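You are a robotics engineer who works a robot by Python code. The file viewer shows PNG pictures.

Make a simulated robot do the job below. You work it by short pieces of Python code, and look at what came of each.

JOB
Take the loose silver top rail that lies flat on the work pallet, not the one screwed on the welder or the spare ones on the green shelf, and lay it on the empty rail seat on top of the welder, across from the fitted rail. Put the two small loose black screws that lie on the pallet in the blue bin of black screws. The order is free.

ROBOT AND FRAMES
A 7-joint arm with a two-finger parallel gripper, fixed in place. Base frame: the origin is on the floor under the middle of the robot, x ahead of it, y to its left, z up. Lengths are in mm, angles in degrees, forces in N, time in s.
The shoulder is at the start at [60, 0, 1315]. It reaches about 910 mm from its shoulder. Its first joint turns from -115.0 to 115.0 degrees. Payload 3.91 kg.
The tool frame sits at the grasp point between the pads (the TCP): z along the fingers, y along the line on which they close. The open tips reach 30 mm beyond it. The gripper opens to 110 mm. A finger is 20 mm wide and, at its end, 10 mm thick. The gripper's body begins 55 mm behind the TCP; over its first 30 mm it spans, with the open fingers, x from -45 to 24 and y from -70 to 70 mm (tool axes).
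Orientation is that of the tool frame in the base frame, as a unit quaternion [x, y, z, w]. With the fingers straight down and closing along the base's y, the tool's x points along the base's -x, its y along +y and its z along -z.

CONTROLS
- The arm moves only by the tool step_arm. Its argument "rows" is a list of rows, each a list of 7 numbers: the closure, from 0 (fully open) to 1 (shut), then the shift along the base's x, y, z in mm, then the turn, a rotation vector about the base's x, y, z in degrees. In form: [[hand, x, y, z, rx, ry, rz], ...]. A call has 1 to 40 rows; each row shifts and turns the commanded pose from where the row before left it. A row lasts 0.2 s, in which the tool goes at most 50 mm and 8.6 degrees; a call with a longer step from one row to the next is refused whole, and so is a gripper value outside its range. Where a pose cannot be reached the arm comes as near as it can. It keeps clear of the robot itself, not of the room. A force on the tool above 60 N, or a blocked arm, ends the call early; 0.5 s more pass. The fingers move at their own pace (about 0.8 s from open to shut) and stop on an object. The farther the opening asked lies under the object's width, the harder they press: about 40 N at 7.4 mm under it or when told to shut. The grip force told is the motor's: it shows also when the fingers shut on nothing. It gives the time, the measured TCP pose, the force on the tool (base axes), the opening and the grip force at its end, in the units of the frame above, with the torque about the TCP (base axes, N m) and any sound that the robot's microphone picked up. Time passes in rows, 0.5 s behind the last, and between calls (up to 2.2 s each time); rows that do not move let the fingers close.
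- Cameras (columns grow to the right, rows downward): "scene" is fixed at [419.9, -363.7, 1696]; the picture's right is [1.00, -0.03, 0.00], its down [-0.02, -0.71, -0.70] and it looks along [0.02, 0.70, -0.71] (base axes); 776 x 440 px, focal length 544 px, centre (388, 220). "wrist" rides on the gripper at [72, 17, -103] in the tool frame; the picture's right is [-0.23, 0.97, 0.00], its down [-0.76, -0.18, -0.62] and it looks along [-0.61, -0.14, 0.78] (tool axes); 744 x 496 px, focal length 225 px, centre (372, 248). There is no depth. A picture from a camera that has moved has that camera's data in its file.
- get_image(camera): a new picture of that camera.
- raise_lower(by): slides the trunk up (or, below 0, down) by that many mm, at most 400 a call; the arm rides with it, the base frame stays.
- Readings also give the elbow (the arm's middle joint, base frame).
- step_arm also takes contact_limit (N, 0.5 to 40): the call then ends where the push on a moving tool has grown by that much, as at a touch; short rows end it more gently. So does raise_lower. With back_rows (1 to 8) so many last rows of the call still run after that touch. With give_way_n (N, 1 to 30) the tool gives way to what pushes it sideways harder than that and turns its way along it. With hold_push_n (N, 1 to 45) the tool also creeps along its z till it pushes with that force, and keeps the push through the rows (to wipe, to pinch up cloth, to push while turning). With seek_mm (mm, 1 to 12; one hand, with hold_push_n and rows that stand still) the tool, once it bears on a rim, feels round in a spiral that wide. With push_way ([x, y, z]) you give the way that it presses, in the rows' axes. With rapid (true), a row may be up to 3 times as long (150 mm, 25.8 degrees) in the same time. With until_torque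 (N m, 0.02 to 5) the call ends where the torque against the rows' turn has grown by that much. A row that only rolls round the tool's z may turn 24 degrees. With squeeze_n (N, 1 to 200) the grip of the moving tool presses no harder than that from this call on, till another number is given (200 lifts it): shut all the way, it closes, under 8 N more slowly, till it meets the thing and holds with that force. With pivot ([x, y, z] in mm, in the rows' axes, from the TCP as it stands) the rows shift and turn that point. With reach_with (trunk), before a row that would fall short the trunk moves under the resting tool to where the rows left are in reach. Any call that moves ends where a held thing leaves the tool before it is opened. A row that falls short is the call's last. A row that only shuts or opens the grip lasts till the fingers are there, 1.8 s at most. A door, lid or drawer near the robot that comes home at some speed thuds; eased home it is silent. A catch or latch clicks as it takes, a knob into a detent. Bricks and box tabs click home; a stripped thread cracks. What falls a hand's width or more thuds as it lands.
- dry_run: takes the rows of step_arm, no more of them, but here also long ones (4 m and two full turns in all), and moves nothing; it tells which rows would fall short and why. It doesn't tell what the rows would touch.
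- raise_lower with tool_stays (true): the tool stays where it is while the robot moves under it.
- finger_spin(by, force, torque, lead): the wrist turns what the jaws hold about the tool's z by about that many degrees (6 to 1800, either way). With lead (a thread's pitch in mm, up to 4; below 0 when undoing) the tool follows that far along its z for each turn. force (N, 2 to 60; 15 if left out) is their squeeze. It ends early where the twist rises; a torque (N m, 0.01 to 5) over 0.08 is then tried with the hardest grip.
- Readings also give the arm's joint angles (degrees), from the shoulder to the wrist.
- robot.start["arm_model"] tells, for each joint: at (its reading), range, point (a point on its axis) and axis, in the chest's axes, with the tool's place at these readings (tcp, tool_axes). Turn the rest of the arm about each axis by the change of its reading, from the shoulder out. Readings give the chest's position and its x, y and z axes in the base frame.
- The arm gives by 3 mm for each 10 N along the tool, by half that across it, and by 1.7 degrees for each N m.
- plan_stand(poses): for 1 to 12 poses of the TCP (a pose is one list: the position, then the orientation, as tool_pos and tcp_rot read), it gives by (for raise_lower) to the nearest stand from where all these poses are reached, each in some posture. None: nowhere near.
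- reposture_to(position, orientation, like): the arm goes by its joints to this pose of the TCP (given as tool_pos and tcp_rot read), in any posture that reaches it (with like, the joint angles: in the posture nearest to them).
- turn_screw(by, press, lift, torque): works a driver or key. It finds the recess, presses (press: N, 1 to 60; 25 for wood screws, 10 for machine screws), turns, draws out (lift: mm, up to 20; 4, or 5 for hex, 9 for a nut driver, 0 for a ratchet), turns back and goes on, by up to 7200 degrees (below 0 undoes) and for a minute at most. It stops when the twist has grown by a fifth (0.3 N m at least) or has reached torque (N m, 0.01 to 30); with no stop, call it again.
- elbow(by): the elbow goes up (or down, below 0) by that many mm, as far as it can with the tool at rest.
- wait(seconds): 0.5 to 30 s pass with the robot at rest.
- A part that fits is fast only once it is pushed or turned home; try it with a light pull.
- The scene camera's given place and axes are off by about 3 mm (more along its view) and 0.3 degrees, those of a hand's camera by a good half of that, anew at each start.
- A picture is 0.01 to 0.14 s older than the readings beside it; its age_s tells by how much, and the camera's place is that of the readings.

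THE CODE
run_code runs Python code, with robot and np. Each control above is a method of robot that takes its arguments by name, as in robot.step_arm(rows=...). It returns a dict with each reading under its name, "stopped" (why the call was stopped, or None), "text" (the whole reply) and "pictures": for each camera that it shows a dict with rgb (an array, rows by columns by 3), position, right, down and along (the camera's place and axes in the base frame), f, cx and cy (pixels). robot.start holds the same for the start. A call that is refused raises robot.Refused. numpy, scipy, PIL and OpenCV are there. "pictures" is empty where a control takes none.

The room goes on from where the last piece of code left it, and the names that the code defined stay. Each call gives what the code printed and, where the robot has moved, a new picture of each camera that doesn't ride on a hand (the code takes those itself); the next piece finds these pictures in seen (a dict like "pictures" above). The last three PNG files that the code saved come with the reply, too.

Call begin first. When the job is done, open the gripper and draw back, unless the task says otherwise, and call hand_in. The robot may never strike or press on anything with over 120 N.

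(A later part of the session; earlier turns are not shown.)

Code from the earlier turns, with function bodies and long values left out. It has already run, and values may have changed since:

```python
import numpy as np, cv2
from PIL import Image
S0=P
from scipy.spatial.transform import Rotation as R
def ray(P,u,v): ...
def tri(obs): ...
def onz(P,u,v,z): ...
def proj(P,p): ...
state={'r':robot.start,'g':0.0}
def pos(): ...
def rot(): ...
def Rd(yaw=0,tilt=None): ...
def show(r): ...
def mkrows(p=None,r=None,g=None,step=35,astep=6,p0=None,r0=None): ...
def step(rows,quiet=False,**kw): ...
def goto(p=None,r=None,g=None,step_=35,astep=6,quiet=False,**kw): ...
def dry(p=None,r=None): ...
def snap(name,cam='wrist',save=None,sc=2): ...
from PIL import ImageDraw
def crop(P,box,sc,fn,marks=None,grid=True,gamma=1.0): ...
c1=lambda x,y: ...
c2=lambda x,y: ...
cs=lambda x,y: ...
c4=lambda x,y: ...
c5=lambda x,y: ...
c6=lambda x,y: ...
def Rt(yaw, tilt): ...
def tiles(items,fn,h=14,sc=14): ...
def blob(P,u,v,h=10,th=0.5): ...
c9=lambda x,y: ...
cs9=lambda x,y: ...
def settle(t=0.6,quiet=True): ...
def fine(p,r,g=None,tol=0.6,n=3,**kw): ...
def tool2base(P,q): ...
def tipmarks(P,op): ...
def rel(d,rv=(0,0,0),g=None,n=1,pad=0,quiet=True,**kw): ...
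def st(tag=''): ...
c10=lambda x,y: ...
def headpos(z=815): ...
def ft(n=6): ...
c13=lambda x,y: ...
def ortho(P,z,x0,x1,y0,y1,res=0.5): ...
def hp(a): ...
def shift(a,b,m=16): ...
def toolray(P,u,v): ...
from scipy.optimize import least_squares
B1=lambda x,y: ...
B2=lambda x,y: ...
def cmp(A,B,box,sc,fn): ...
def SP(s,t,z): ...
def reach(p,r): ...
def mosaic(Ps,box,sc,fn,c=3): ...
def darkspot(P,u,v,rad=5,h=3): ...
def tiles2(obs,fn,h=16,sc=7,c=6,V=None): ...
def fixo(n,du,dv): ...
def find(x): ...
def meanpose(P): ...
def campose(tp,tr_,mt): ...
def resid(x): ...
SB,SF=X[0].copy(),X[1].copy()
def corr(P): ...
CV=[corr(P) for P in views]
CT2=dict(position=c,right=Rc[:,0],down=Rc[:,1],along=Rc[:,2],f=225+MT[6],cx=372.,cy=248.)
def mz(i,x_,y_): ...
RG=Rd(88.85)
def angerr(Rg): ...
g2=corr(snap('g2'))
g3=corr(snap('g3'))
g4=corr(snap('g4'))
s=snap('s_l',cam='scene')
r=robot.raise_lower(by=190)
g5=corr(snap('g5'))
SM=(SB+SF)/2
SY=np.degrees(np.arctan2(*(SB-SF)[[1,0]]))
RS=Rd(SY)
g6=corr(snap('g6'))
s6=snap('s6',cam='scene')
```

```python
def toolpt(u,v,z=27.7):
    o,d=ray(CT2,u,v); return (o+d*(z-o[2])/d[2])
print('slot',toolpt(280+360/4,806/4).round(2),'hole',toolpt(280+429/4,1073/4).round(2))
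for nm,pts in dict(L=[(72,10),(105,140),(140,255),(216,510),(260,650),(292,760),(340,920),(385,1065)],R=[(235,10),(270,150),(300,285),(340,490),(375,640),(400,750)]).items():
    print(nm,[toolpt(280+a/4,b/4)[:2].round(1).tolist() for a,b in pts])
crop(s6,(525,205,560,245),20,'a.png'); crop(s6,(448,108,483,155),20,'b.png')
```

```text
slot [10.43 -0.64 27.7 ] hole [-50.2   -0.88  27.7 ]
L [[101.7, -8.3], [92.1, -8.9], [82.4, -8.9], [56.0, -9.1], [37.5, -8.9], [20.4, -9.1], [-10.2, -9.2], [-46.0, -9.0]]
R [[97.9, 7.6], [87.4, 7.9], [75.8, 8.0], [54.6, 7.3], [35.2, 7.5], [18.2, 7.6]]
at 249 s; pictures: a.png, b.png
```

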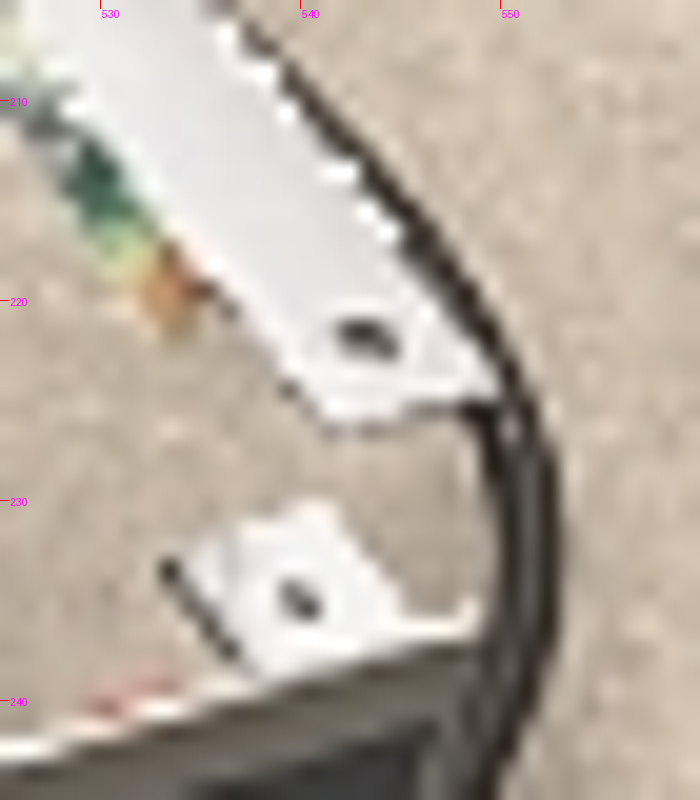

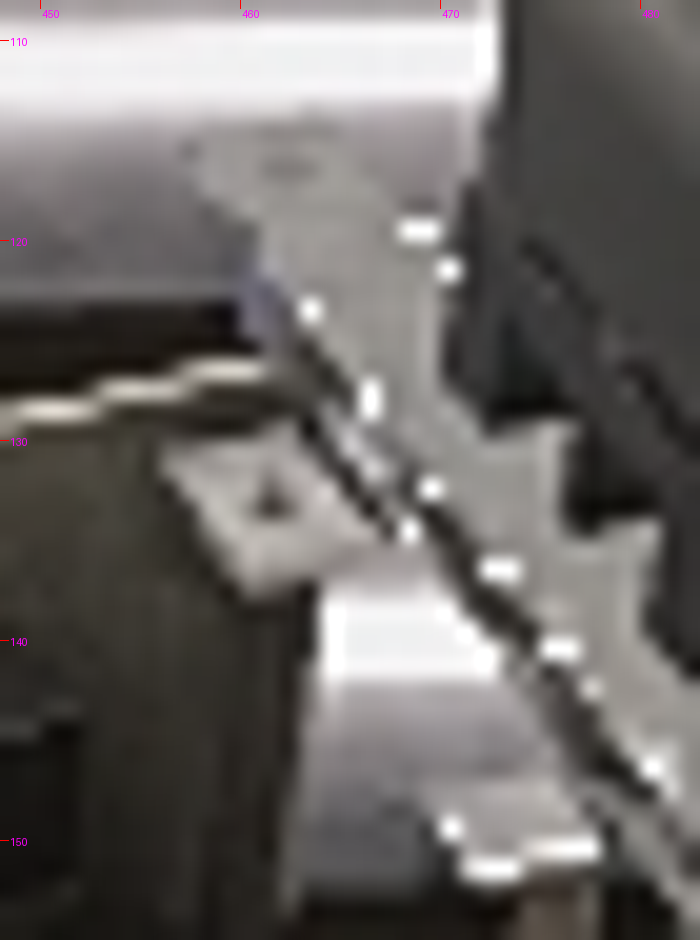

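```python
TF=np.array([146.3,-0.4,27.7]); TB=np.array([-147.0,-1.1,27.7])
offF=np.array([540.0,235.0])-proj(S0,SF); offB=np.array([461.5,132.9])-proj(S0,SB); print(offF,offB)
av=np.array([*(SB-SF)[:2],0]); av/=np.linalg.norm(av); nv=np.array([av[1],-av[0],0])
def seatc(d): return np.array([d@av,d@nv,d[2]]).round(2)
def report(P,uF=None,uB=None):
    pF=P['tp']+P['tr'].apply(TF); pB=P['tp']+P['tr'].apply(TB)
    print('front (along,out,up)',seatc(pF-SF),'back',seatc(pB-SB))
    print('pred px',(proj(S0,pF)+offF).round(2),(proj(S0,pB)+offB).round(2))
    if uF is not None:
        print('scene: front',seatc(onz(S0,*(np.array(uF)-offF),pF[2])-SF),'back',seatc(onz(S0,*(np.array(uB)-offB),pB[2])-SB))
    return pF,pB
report(g6,(543.2,221.8),(462.4,116.2))
# tab outline and posts, seen from above
def oview(P,z,s0,s1,t0,t1,res=0.1):
    ss=np.arange(s0,s1,res)+res/2; ts=np.arange(t0,t1,res)+res/2
    T,S_=np.meshgrid(ts,ss[::-1]); W=SF+S_[...,None]*av+T[...,None]*nv; W[...,2]=z
    Q=W-P['position']; Z=Q@P['along']; U=P['cx']+P['f']*(Q@P['right'])/Z-0.5; V=P['cy']+P['f']*(Q@P['down'])/Z-0.5
    im=Image.fromarray(cv2.remap(P['rgb'],U.astype(np.float32),V.astype(np.float32),cv2.INTER_CUBIC)); d=ImageDraw.Draw(im)
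    x0=-t0/res; d.line([x0,0,x0,im.size[1]],fill=(255,0,0))
    for s in range(int(np.ceil(s0/5))*5,int(s1)+1,5):
        y=(s1-s)/res; d.line([0,y,10,y],fill=(255,0,0)); d.line([x0-4,y,x0+4,y],fill=(255,0,0)); d.text((12,y-5),str(s),fill=(255,0,255))
    for t in range(int(np.ceil(t0/5))*5,int(t1)+1,5):
        xx=(t-t0)/res; d.line([xx,0,xx,10],fill=(255,0,0))
    return im
def row(ims,fn,c=4):
    w=max(i.size[0] for i in ims);h=max(i.size[1] for i in ims); W=Image.new('RGB',(w*c,h*((len(ims)+c-1)//c)))
    for i,im in enumerate(ims): W.paste(im,((i%c)*w,(i//c)*h))
    W.save(fn)
Z=1052.5
row([oview(CV[i],Z,-20,20,-18,18) for i in (1,12,14,15)]+[oview(CV[i],Z,51,91,-18,18) for i in (2,3,11,13)]+[oview(CV[i],Z,222,262,-18,18) for i in (5,7,9,10)]+[oview(CV[i],Z,273,313,-18,18) for i in (5,7,8,9)],'a.png')
```

```text
[-1.21810525  1.53553405] [-1.64491056  1.19912732]
front (along,out,up) [ 0.28 -0.71 31.72] back [ 0.45 -0.8  31.32]
pred px [543.55 221.25] [462.62 119.62]
scene: front [-0.64 -1.94 31.69] back [10.87  3.72 31.36]
at 249 s; pictures: a.png
```

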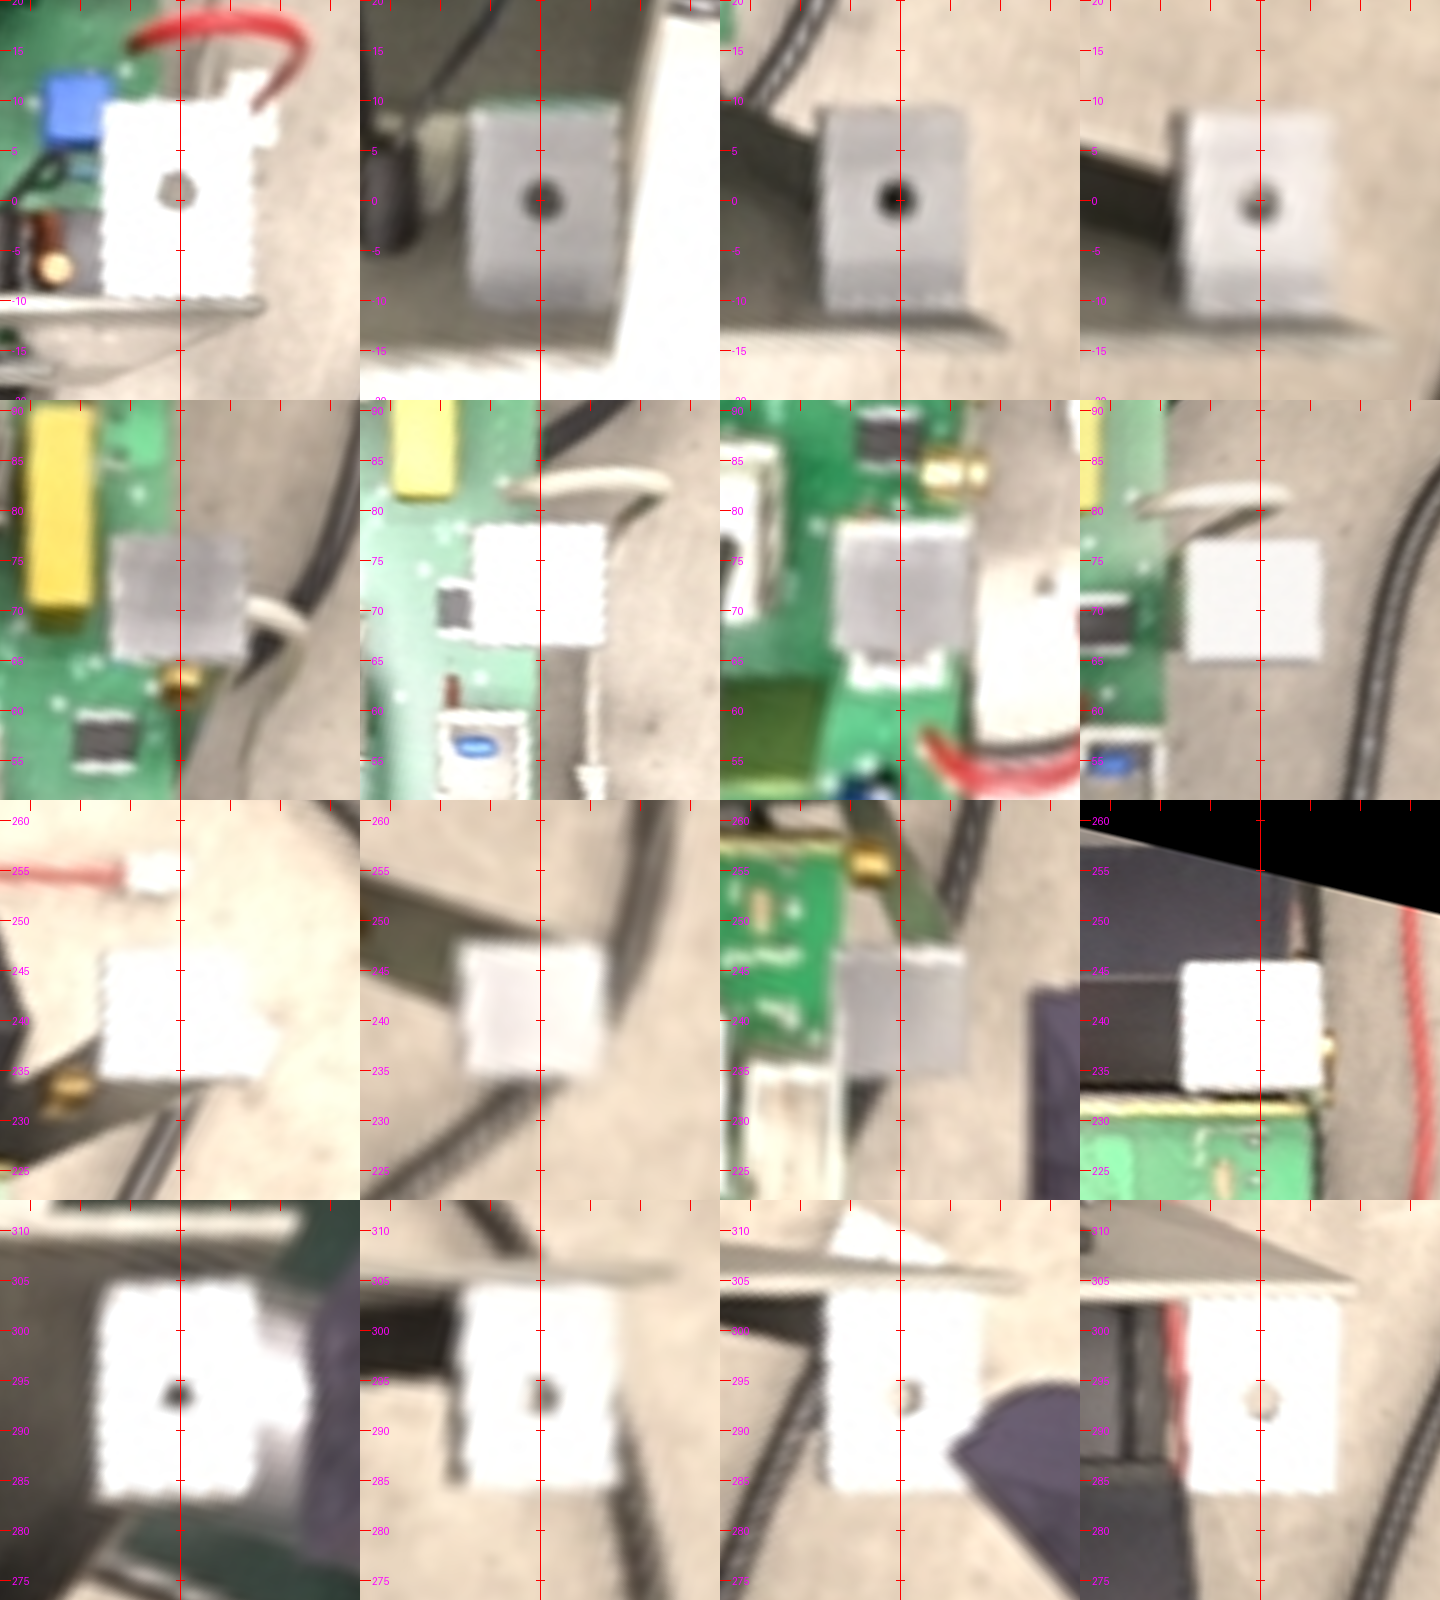

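```python
goto([639,370,1160],RS,step_=10,quiet=True)
goto([520,150,1200],Rd(90),step_=20,astep=3,quiet=True)
goto([480,60,1230],Rd(0),step_=20,astep=4,quiet=True); settle(2,False)
g7=corr(snap('g7')); s7=snap('s7',cam='scene')
mk=[proj(S0,g7['tp']+g7['tr'].apply(q))+(offF+offB)/2 for q in (TF,TB,[10.4,-0.6,27.7],[-47.4,-0.8,27.7])]; print(mk)
crop(s7,(270,170,570,270),5,'a.png',marks=mk)
cmp(g3,g7,(280,0,440,280),4,'b.png')
```

```text
pos [479.3, 63.3, 1231.9] rot [-0.003, 1.0, -0.003, 0.0] F [-0.1, 0.2, -1.3] T [-0.01, -0.01, 0.0] open 16.9 gf 22.5 stop None
   J [3.7, 21.4, 15.4, 113.2, -8.1, 46.3, 16.0] elbow [237.0, -1.8, 1625.1] trunk [-862.0, 128.0]
   > mean force: [0.21, -0.15, -1.11]
[array([302.90745982, 258.8459732 ]), array([547.61764898, 252.35182724]), array([416.93765757, 255.74132421]), array([465.09768412, 254.50250454])]
at 260 s; pictures: scene, a.png, b.png
```

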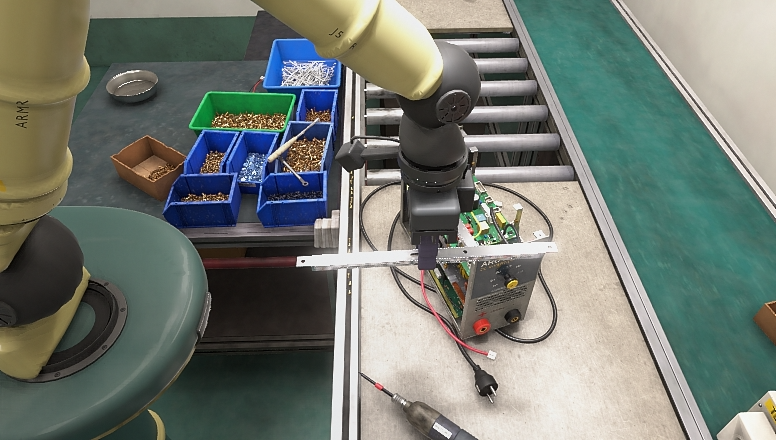

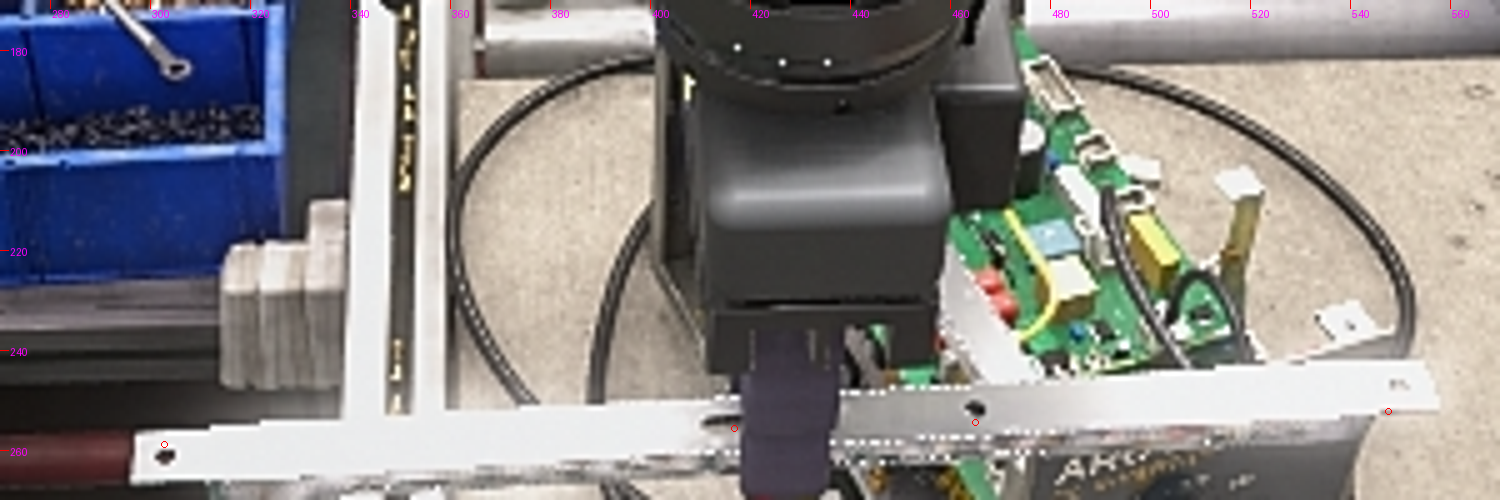

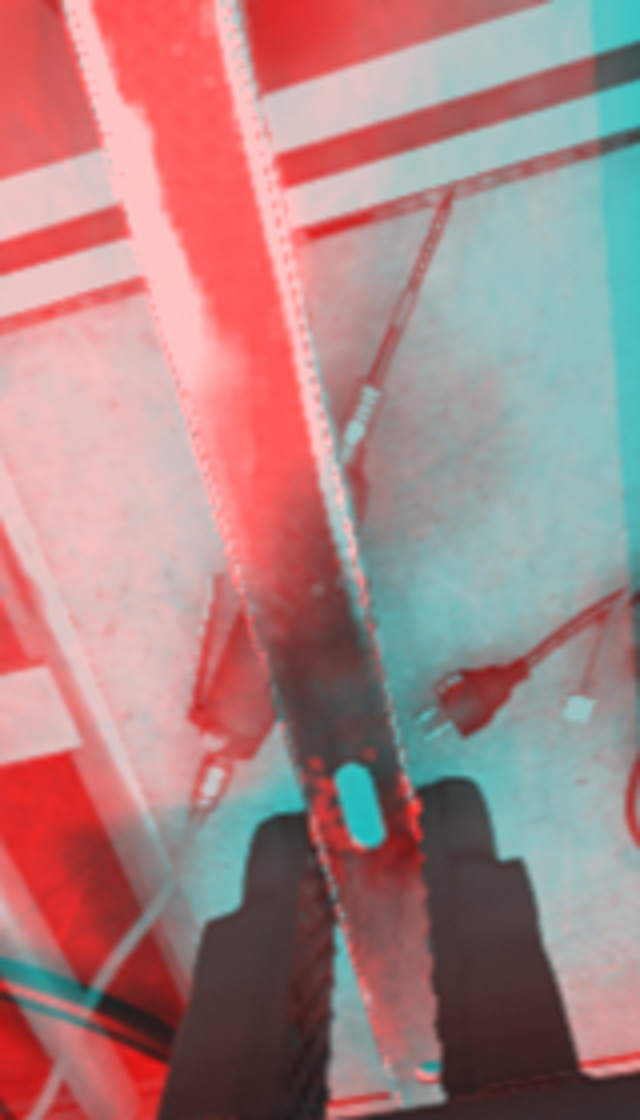

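```python
crop(s7,(290,245,330,275),14,'a.png'); crop(s7,(525,232,565,262),14,'b.png')
row([Image.fromarray(P['rgb']).crop((355,185,400,280)).resize((315,665),Image.BICUBIC) for P in (g3,g4,g5,g6,g7)],'c.png',c=5)
```

```text
at 260 s; pictures: a.png, b.png, c.png
```

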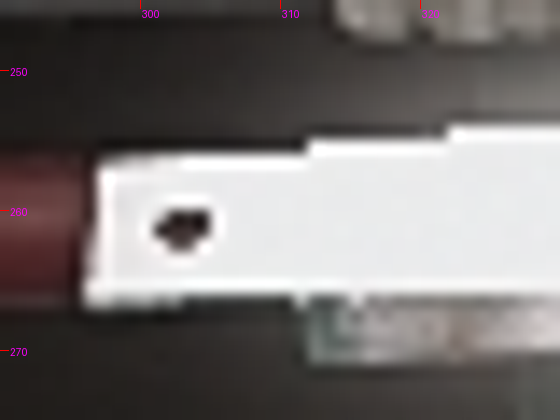

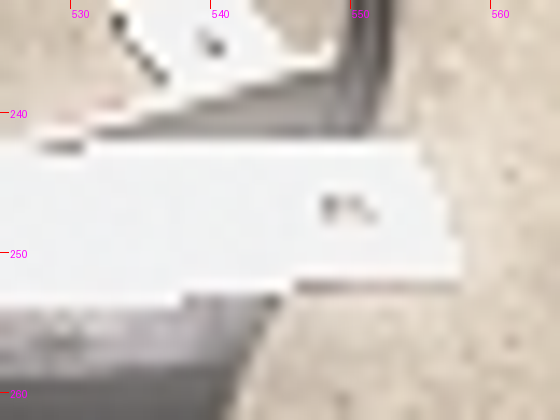

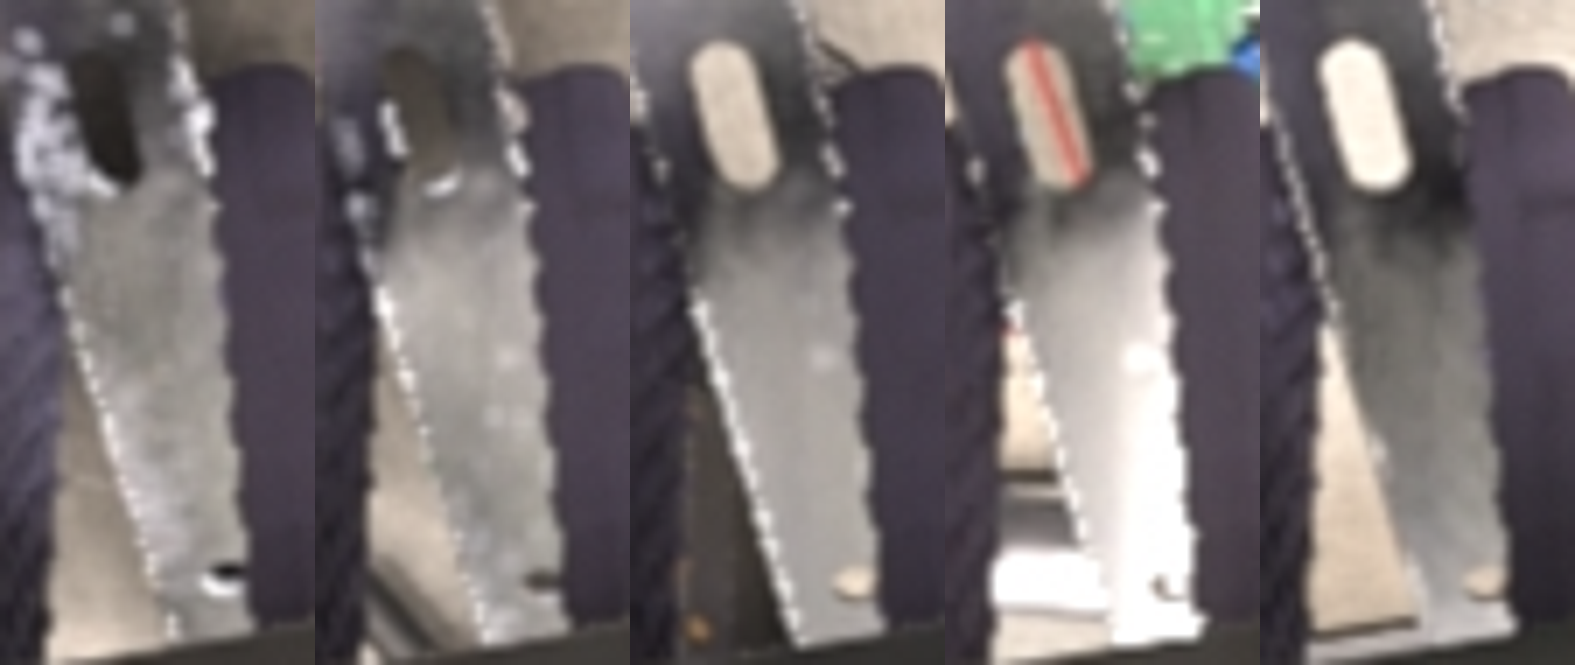

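```python
fixed=[([430.4,107.5,820.8],(384.8,379.9)),([433.5,243.4,821],(384.1,315.2)),([434.6,301.3,821.3],(384.0,291.0)),([436.0,401.4,822],(383.6,252.8)),(SF,(540.0,234.9)),(SB,(461.5,132.9))]
held=[(g6,0,(543.2,221.8)),(g6,293.3,(462.4,116.3)),(g7,0,(303.0,261.2)),(g7,293.3,(549.8,246.8)),(g7,193.8,(465,251.6)),(g4,0,(385.5,373.3))]
edges=[(-1,280+a/4,b/4) for a,b in [(72,10),(105,140),(140,255),(216,510),(260,650),(292,760),(340,920),(385,1065)]]+[(1,280+a/4,b/4) for a,b in [(235,10),(270,150),(300,285),(340,490),(375,640),(400,750)]]
MS=np.stack([S0['right'],S0['down'],S0['along']],1); MS=R.from_matrix(MS).as_matrix()
def scam(q):
    Rc=MS@R.from_rotvec(q[3:6],degrees=True).as_matrix()
    return dict(position=S0['position']+MS@q[:3],right=Rc[:,0],down=Rc[:,1],along=Rc[:,2],f=544+q[6],cx=388.,cy=220.)
def railpt(h,s,t=0):
    Rr=R.from_euler('zy',h[3:5],degrees=True); return h[:3]+Rr.apply([146.65-s,t,0])
def res2(q):
    C=scam(q[:7]); h=q[7:12]; dv=q[13:].reshape(3,6); e=[]
    for p,uv in fixed: e+=list((proj(C,p)-uv)/0.4)
    for P,s,uv in held:
        d=dv[[id(g4),id(g6),id(g7)].index(id(P))]
        e+=list((proj(C,P['tp']+d[:3]+(R.from_rotvec(d[3:],degrees=True)*P['tr']).apply(railpt(h,s)))-uv)/0.35)
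    e+=list((proj(CT2,railpt(h,135.9))-[370,201.5])/0.6); e+=list((proj(CT2,railpt(h,193.8))-[387.3,268.1])/0.6)
    Rr=R.from_euler('zy',h[3:5],degrees=True)
    for sg,u,v in edges:
        o,d=ray(CT2,u,v); o=Rr.inv().apply(o-h[:3]); d=Rr.inv().apply(d); y=(o-d*o[2]/d[2])[1]; e.append((y-sg*q[12])/0.4)
    e+=list(q[:2]/3)+[q[2]/6]+list(q[3:6]/0.3)+[q[6]/2]+list((dv[:,:3]/0.5).ravel())+list((dv[:,3:]/0.12).ravel())
    return np.array(e)
q0=np.zeros(31); q0[7:13]=[0,-0.7,27.7,0,0,8.3]
s2=least_squares(res2,q0); q=s2.x; print(s2.cost,q[:7].round(2),q[7:13].round(2)); print(s2.fun[:28].round(1)); print(q[13:].reshape(3,6).round(2))
cov=np.linalg.inv(s2.jac.T@s2.jac); print(np.sqrt(np.diag(cov))[7:13].round(2))
HR=q[7:12].copy(); SC=scam(q[:7]); TF=railpt(HR,0); TB=railpt(HR,293.3); print(TF,TB)
```

```text
10.846318185793027 [-0.3   0.44  3.46  0.15  0.17  0.1  -1.01] [ 0.05 -0.47 25.85 -0.18 -2.16  8.26]
[-0.   0.2  0.7 -0.2  0.2 -0.3 -0.4  0.4  0.  -1.4  0.2 -0.6  0.3  0.6
  0.4  0.  -0.2 -0.2 -2.1  0.1  1.9  0.3 -0.6  0.7  0.1  0.8  0.2  0.7]
[[ 0.26  0.25  0.14 -0.01 -0.01  0.04]
 [-0.25  0.25  0.17 -0.02 -0.    0.01]
 [ 0.21 -0.05  0.22 -0.   -0.06 -0.01]]
[0.53 0.16 0.8  0.1  0.18 0.12]
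[146.59970996  -0.92718697  31.37023672] [-1.46491018e+02 -1.26129731e-02  2.03303640e+01]
at 260 s; pictures: none, as the robot has not moved
```

```python
Rr=R.from_euler('zy',HR[3:5],degrees=True); RP=Rd(SY)*Rr.inv()
def tcp_for(z): return np.array([SM[0],SM[1],z])-RP.apply(HR[:3])
print(tcp_for(1053.5))
goto([520,150,1200],Rd(90),step_=20,astep=4,quiet=True)
goto(tcp_for(1130),RP,step_=15,astep=3,quiet=True); settle(1)
goto(tcp_for(1085),RP,step_=8,quiet=True); settle(2)
goto(tcp_for(1068),RP,step_=3,quiet=True,contact_limit=3); settle(2.5,False); print(angerr(RP))
def report(P,uF=None,uB=None):
    pF=P['tp']+P['tr'].apply(TF); pB=P['tp']+P['tr'].apply(TB)
    print('front (along,out,up)',seatc(pF-SF),'back',seatc(pB-SB),'pred px',proj(SC,pF).round(2),proj(SC,pB).round(2))
    return pF,pB
def look(tag):
    P=corr(snap('g'+tag)); s=snap('s'+tag,cam='scene'); pF,pB=report(P)
    ims=[]
    for box,p in (((520,205,560,245),pF),((448,112,488,152),pB)):
        crop(s,box,16,'tmp.jpg',marks=[proj(SC,p)]); ims.append(Image.open('tmp.jpg').copy())
    row(ims,'a.png',c=2); crop(P,(280,0,480,280),4,'b.png'); return P,s
g8,s8=look('8')
```

```text
[ 639.43911196  371.29560226 1079.32993592]
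pos [638.1, 371.2, 1094.5] rot [0.809, -0.588, 0.013, 0.014] F [0.3, -0.9, -1.2] T [-0.02, 0.01, 0.02] open 16.9 gf 22.0 stop None
   J [-25.0, 75.0, 32.6, 34.5, -34.2, 76.8, -64.2] elbow [398.7, 177.9, 1346.7] trunk [-862.0, 128.0]
   > mean force: [0.0, 0.13, -0.98]
[-0.12  0.4  -0.03]
front (along,out,up) [ 0.09 -1.14 16.11] back [ 0.26 -0.89 16.79] pred px [541.37 227.56] [461.93 125.67]
at 278 s; pictures: scene, a.png, b.png
```

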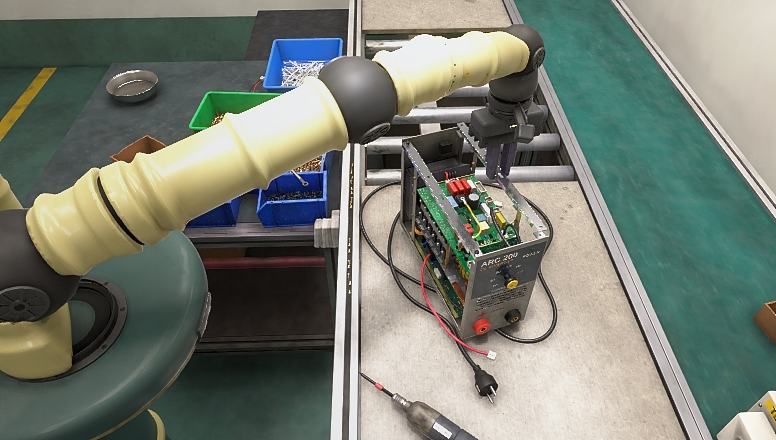

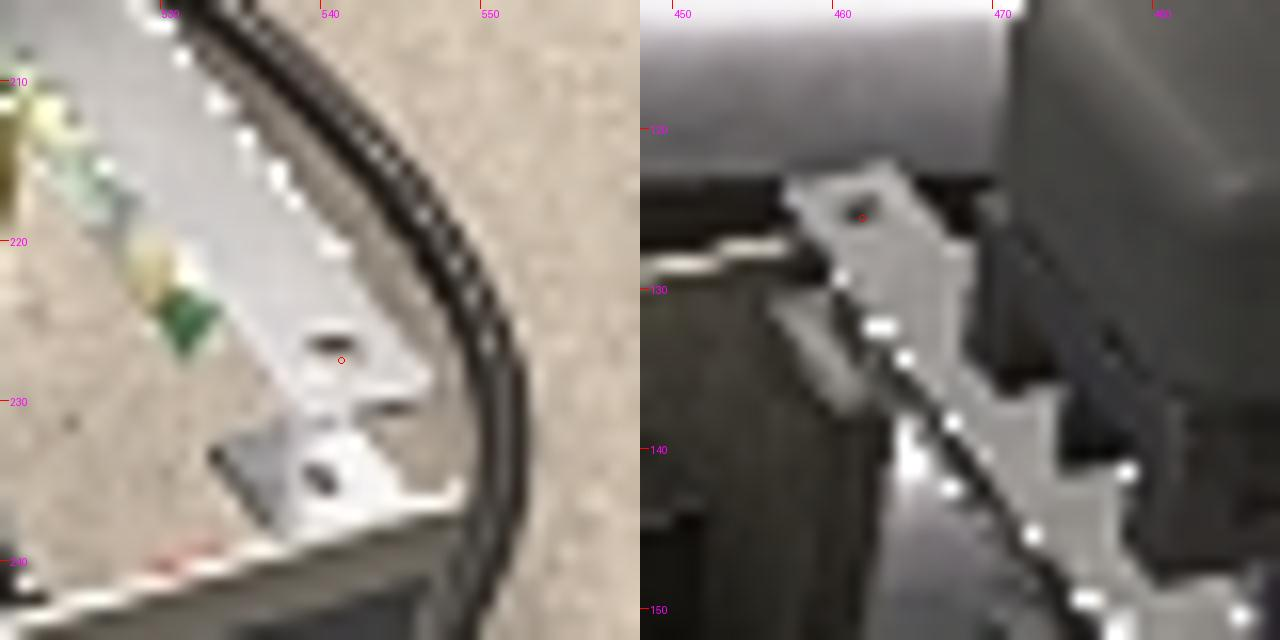

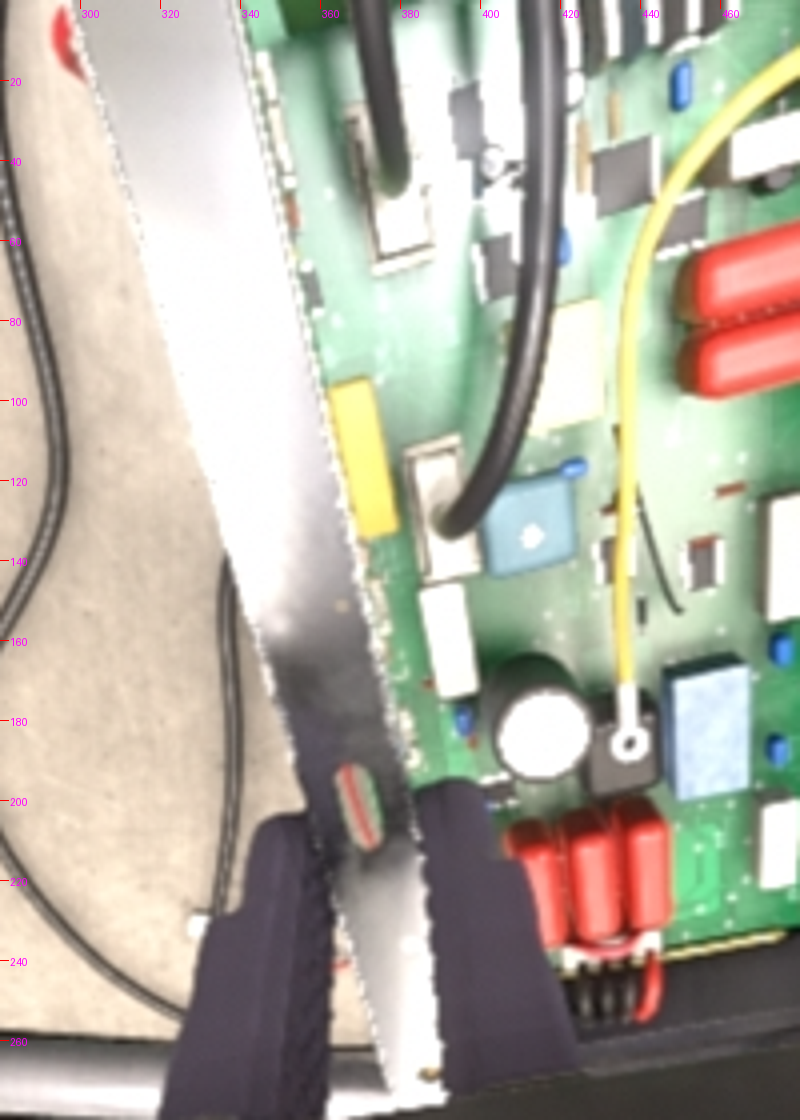

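```python
d=1.0*nv-0.7*av+np.array([0,0,-5])
rel(d,n=5,contact_limit=2.5); settle(2,False); print(angerr(RP))
g9,s9_=look('9')
```

```text
pos [639.9, 370.9, 1089.7] rot [0.809, -0.588, 0.013, 0.014] F [0.2, 0.6, -0.7] T [-0.01, 0.01, 0.05] open 16.9 gf 22.7 stop None
   J [-25.1, 75.7, 32.5, 33.6, -34.2, 76.9, -64.6] elbow [399.9, 180.0, 1346.0] trunk [-862.0, 128.0]
   > mean force: [0.28, 0.07, -1.07]
[-0.12  0.4  -0.03]
front (along,out,up) [-1.13  0.46 11.81] back [-0.96  0.85 12.64] pred px [542.1  229.69] [462.8  127.58]
at 281 s; pictures: scene, a.png, b.png
```

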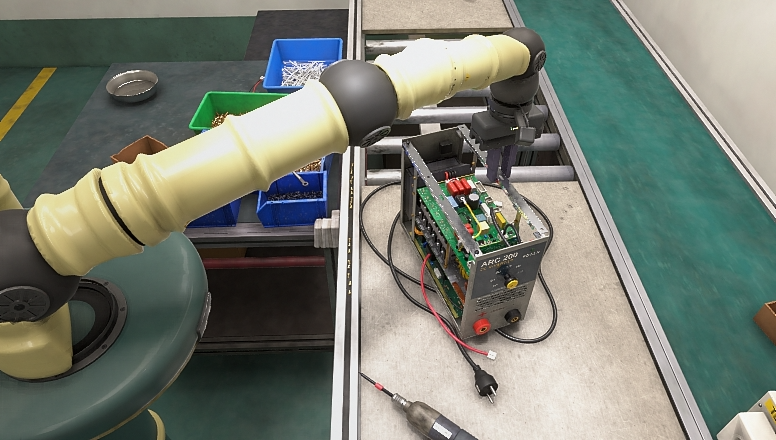

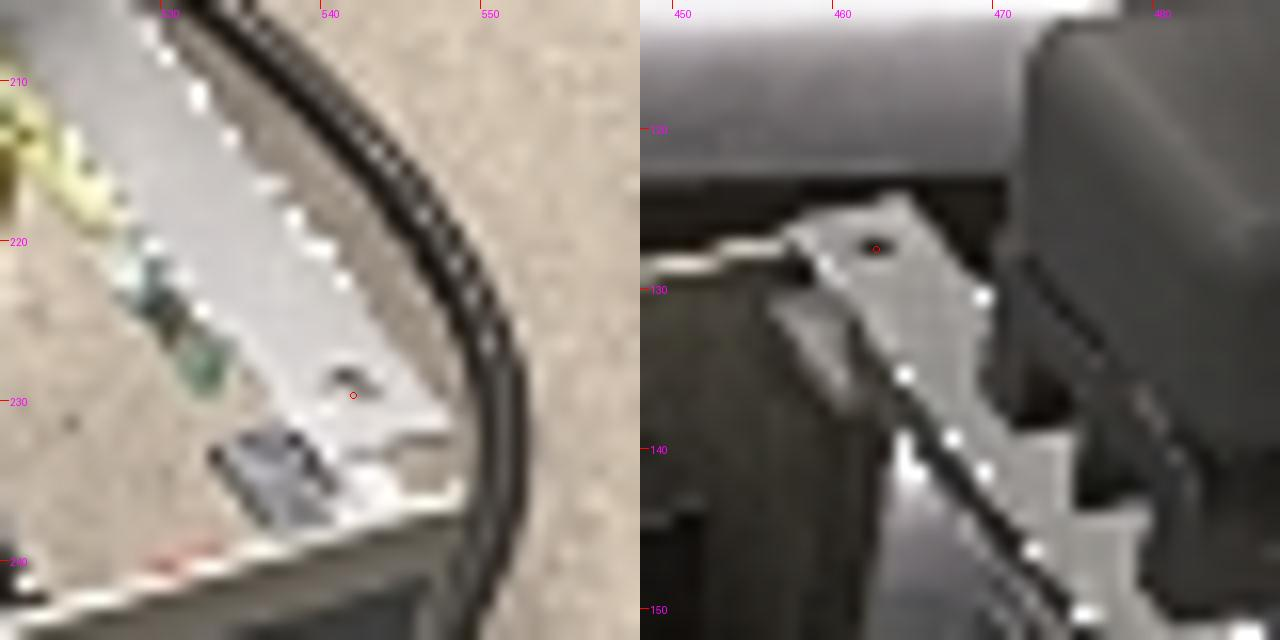

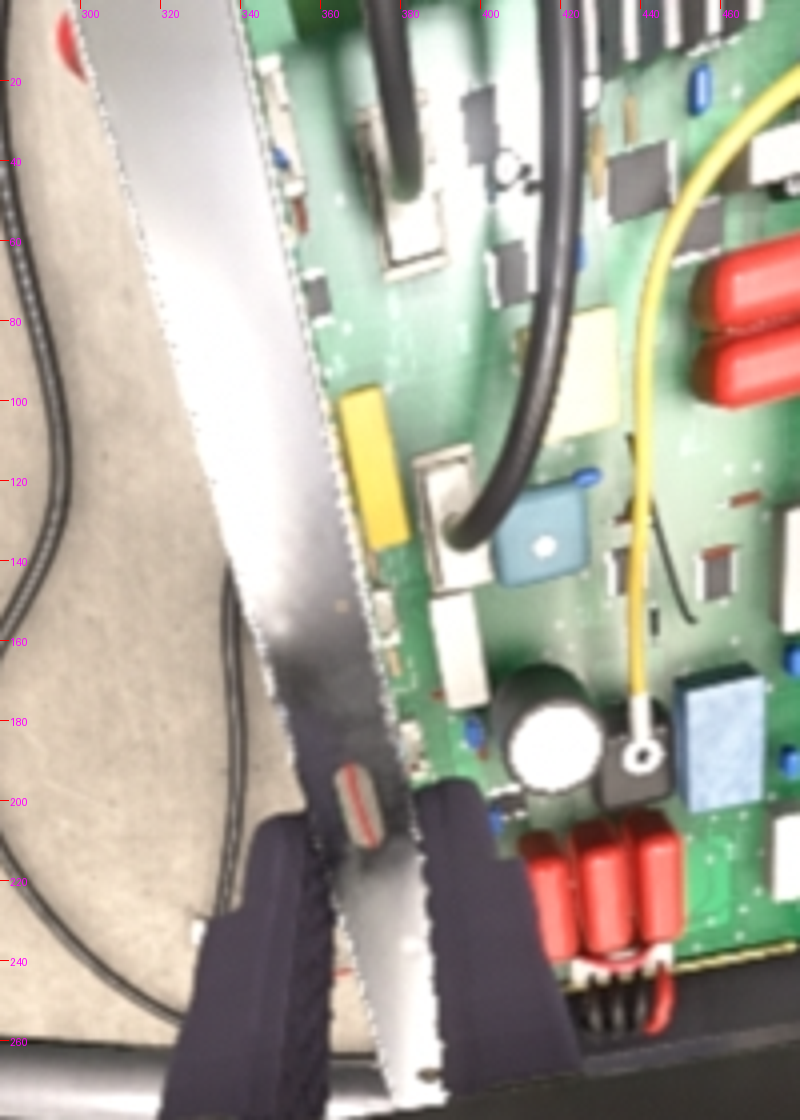

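```python
rel(-0.4*nv+np.array([0,0,-1]),n=1,contact_limit=2.5); settle(1.5,False)
r=rel((0,0,-14),n=20,contact_limit=2.5,quiet=False); ft(3); print(angerr(RP))
g10,s10=look('10')
```

```text
pos [640.1, 371.4, 1087.8] rot [0.809, -0.588, 0.013, 0.014] F [0.6, -0.3, -2.1] T [0.02, -0.03, -0.02] open 16.9 gf 22.1 stop None
   J [-25.0, 75.6, 32.5, 34.3, -34.2, 76.4, -64.3] elbow [398.5, 180.9, 1343.0] trunk [-862.0, 128.0]
   > mean force: [0.08, 0.13, -0.96]
pos [641.1, 371.4, 1079.7] rot [0.809, -0.588, 0.012, 0.015] F [-0.2, -0.1, -0.7] T [-0.04, -0.01, 0.05] open 16.9 gf 21.9 stop stopped in row 18: the force on the tool changed by as much as was asked; the commanded pose now lies on the row's line, as far along as the tool got
   J [-25.2, 76.6, 32.2, 33.7, -34.2, 75.9, -64.5] elbow [398.9, 179.3, 1336.6] trunk [-862.0, 128.0]
   > joints allow a turn about the tool's z of: [250.0, -110.0]
   > stopped in row 18: the force on the tool changed by as much as was asked; the commanded pose now lies on the row's line, as far along as the tool got
pos [ 638.6  371.5 1078.4] F [ 0.33 -0.2   0.27] T [-0.043 -0.03   0.033]
[-0.12  0.41  0.06]
front (along,out,up) [0.12 0.03 0.05] back [ 0.29 -0.05  0.54] pred px [539.99 234.25] [461.51 132.38]
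at 289 s; pictures: scene, a.png, b.png
```

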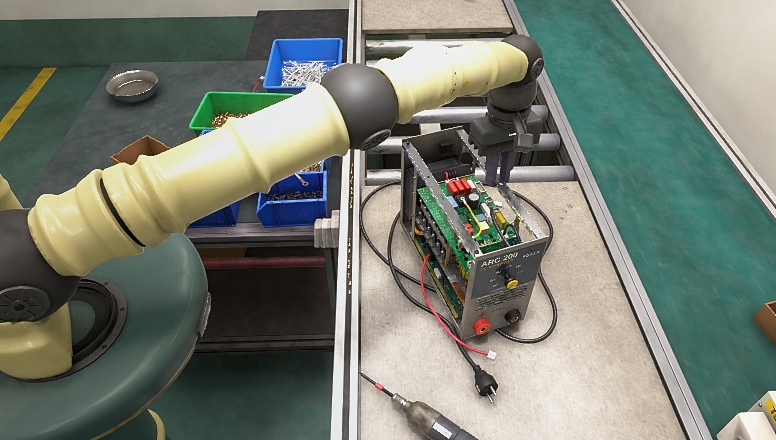

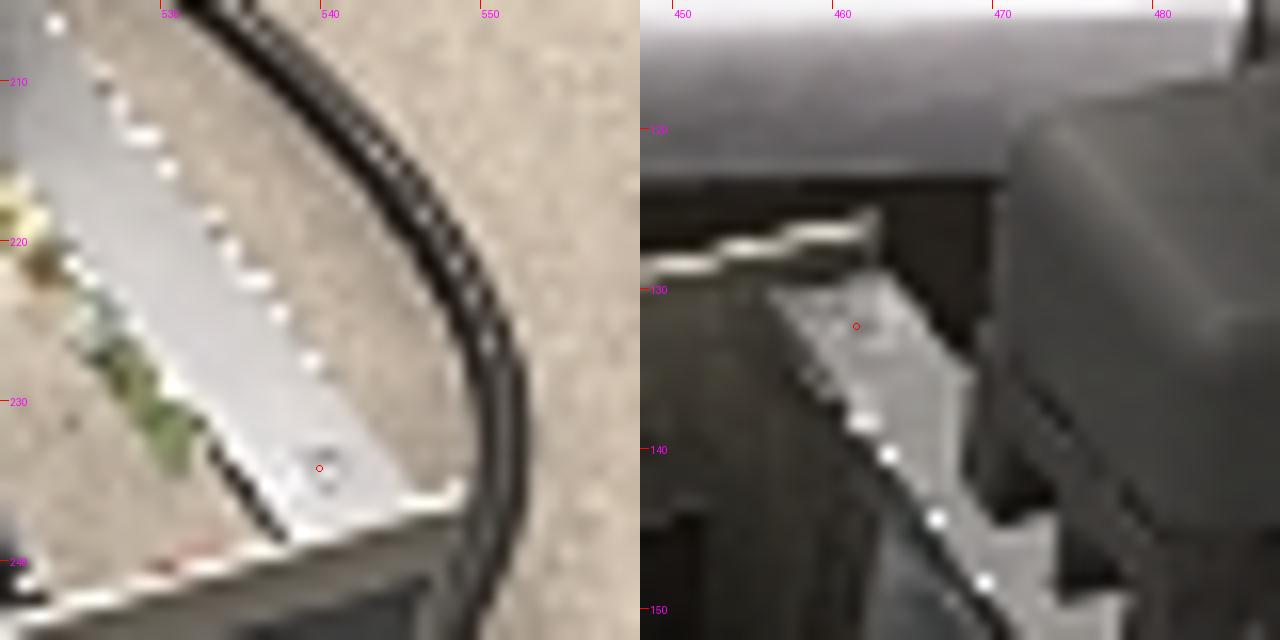

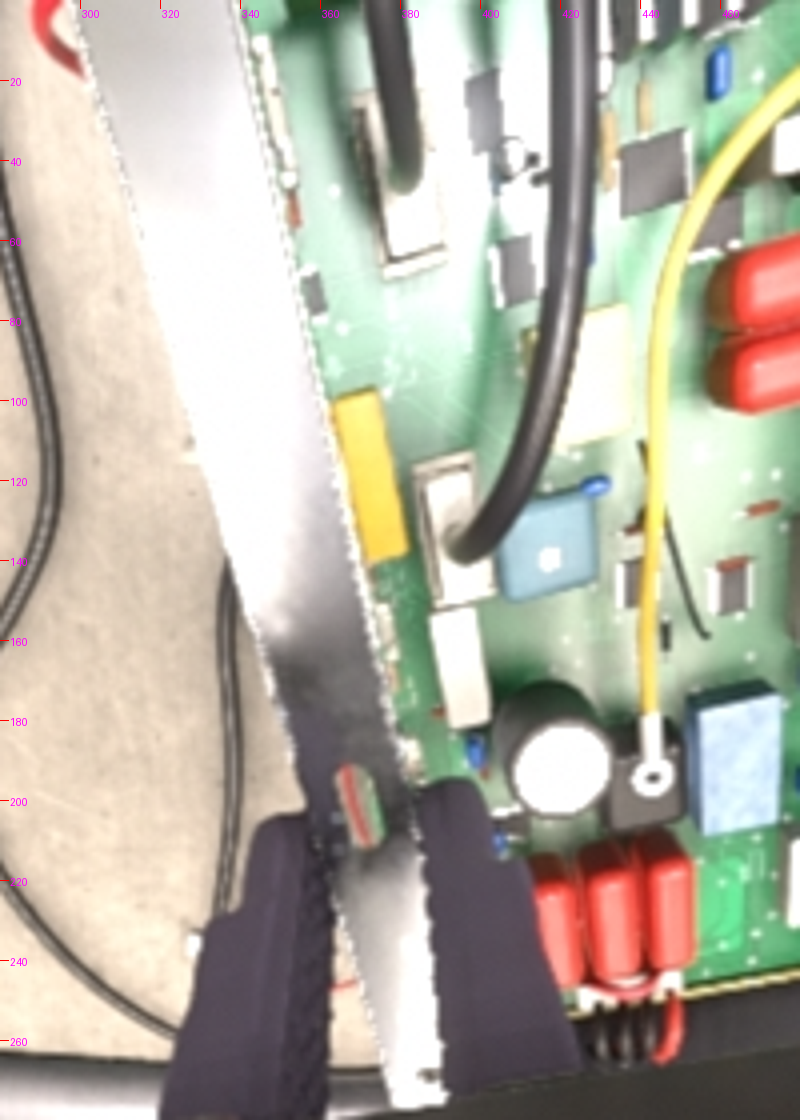

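```python
rows=[[1-o/110,0,0,0,0,0,0] for o in (14,18,22,26,30,34,34,34)]
step(rows); settle(1,False)
h1=corr(snap('h1')); crop(h1,(280,0,480,280),3,'a.png')
r=rel((0,0,36),n=12,contact_limit=3,quiet=False); settle(1.5)
h2=corr(snap('h2')); crop(h2,(280,0,480,280),3,'b.png')
```

```text
pos [638.9, 371.7, 1077.9] rot [0.809, -0.588, 0.014, 0.012] F [0.0, -0.2, 0.3] T [0.02, -0.01, 0.01] open 34.3 gf 0.0 stop None
   J [-25.1, 76.4, 32.0, 34.5, -34.3, 75.3, -64.2] elbow [397.6, 180.7, 1337.0] trunk [-862.0, 128.0]
   > mean force: [0.03, 0.04, -0.07]
   > joints allow a turn about the tool's z of: [250.0, -110.0]
pos [638.9, 371.6, 1078.0] rot [0.809, -0.588, 0.014, 0.012] F [0.1, 0.3, 0.0] T [-0.02, 0.02, 0.0] open 34.3 gf 0.1 stop None
   J [-25.1, 76.4, 32.0, 34.5, -34.3, 75.3, -64.2] elbow [397.6, 180.7, 1337.0] trunk [-862.0, 128.0]
   > mean force: [0.13, 0.28, -0.29]
pos [639.3, 370.9, 1114.8] rot [0.808, -0.588, 0.014, 0.011] F [0.7, -0.1, 0.8] T [-0.01, 0.01, 0.03] open 34.3 gf 0.0 stop None
   J [-25.2, 73.4, 32.2, 34.1, -33.5, 78.4, -64.6] elbow [395.6, 179.4, 1356.7] trunk [-862.0, 128.0]
   > joints allow a turn about the tool's z of: [250.0, -110.0]
at 297 s; pictures: scene, a.png, b.png
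```

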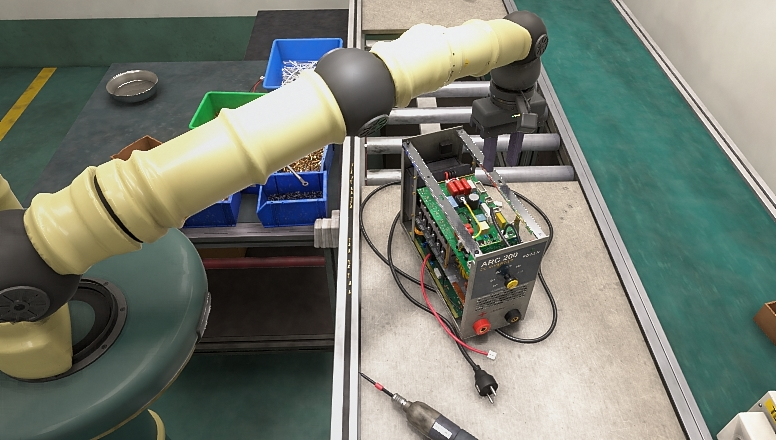

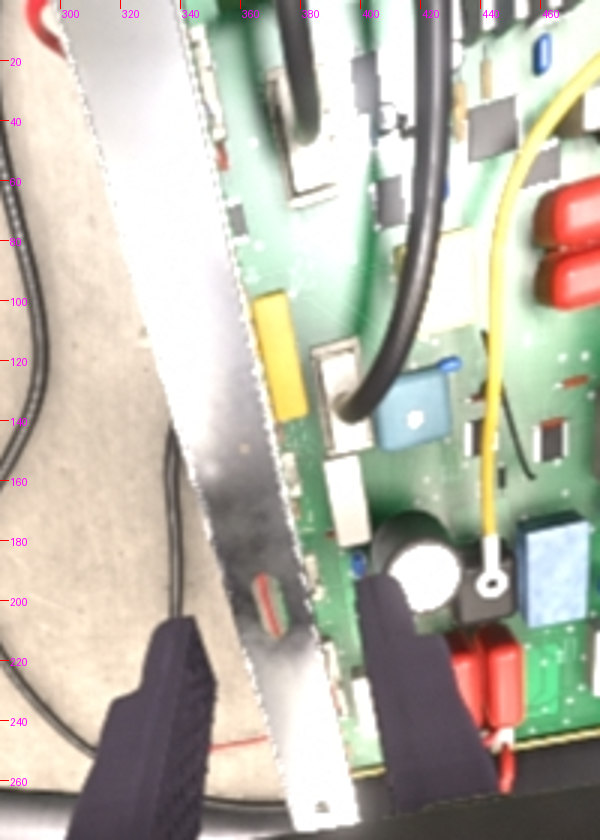

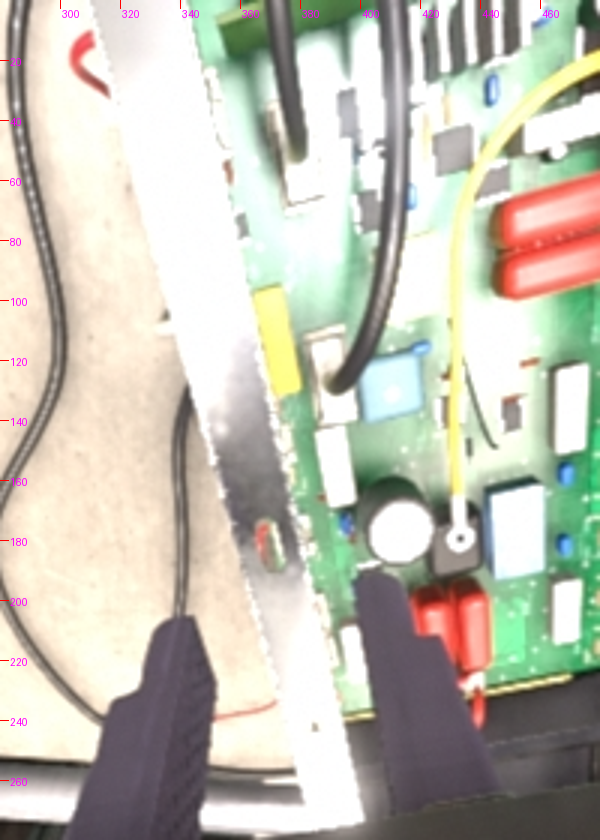

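```python
chk=[]
for s,t,z,y in [(60,-5,1120,108),(20,-10,1120,18),(60,-10,1122,-72),(250,-40,1125,-72),(275,-55,1128,18)]:
    p=SP(s,t,z)
    if not reach(p,Rd(y)): print('no',s,t,z,y); continue
    goto(p,Rd(y),g=0.0,step_=25,quiet=True); settle(2.0); print(pos())
    chk.append(corr(snap('k%d'%len(chk))))
row([oview(P,1053.5,-20,20,-18,18) for P in chk[:3]]+[oview(P,1053.5,273,313,-18,18) for P in chk[3:]],'a.png',c=3)
mosaic(chk,(200,0,560,290),1,'b.png',c=3)
```

```text
Traceback (most recent call last):
  File "code57", line 4, in <module>
    p=SP(s,t,z)
  File "code38", line 3, in SP
    def SP(s,t,z): return np.array([*(F0+s*av+t*nv),z])
                                      ~~^~~~~
ValueError: operands could not be broadcast together with shapes (2,) (3,)
at 297 s; pictures: none, as the robot has not moved
```

```python
def SP(s,t,z): return np.array([*(SF+s*av+t*nv)[:2],z])
chk=[]
for s,t,z,y in [(60,-5,1120,108),(20,-10,1120,18),(60,-10,1122,-72),(250,-40,1125,-72),(275,-55,1128,18)]:
    p=SP(s,t,z)
    if not reach(p,Rd(y)): print('no',s,t,z,y); continue
    goto(p,Rd(y),g=0.0,step_=25,quiet=True); settle(2.0); print(pos())
    chk.append(corr(snap('k%d'%len(chk))))
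row([oview(P,1053.5,-20,20,-18,18) for P in chk[:3]]+[oview(P,1053.5,273,313,-18,18) for P in chk[3:]],'a.png',c=3)
mosaic(chk,(200,0,560,290),2,'b.png',c=3)
```

```text
[ 664.2  286.1 1119.7]
[ 667.3  247.6 1121. ]
[ 658.5  285.  1121. ]
[ 570.5  456.  1125.9]
[ 547.7  474.8 1128.2]
at 321 s; pictures: scene, a.png
```

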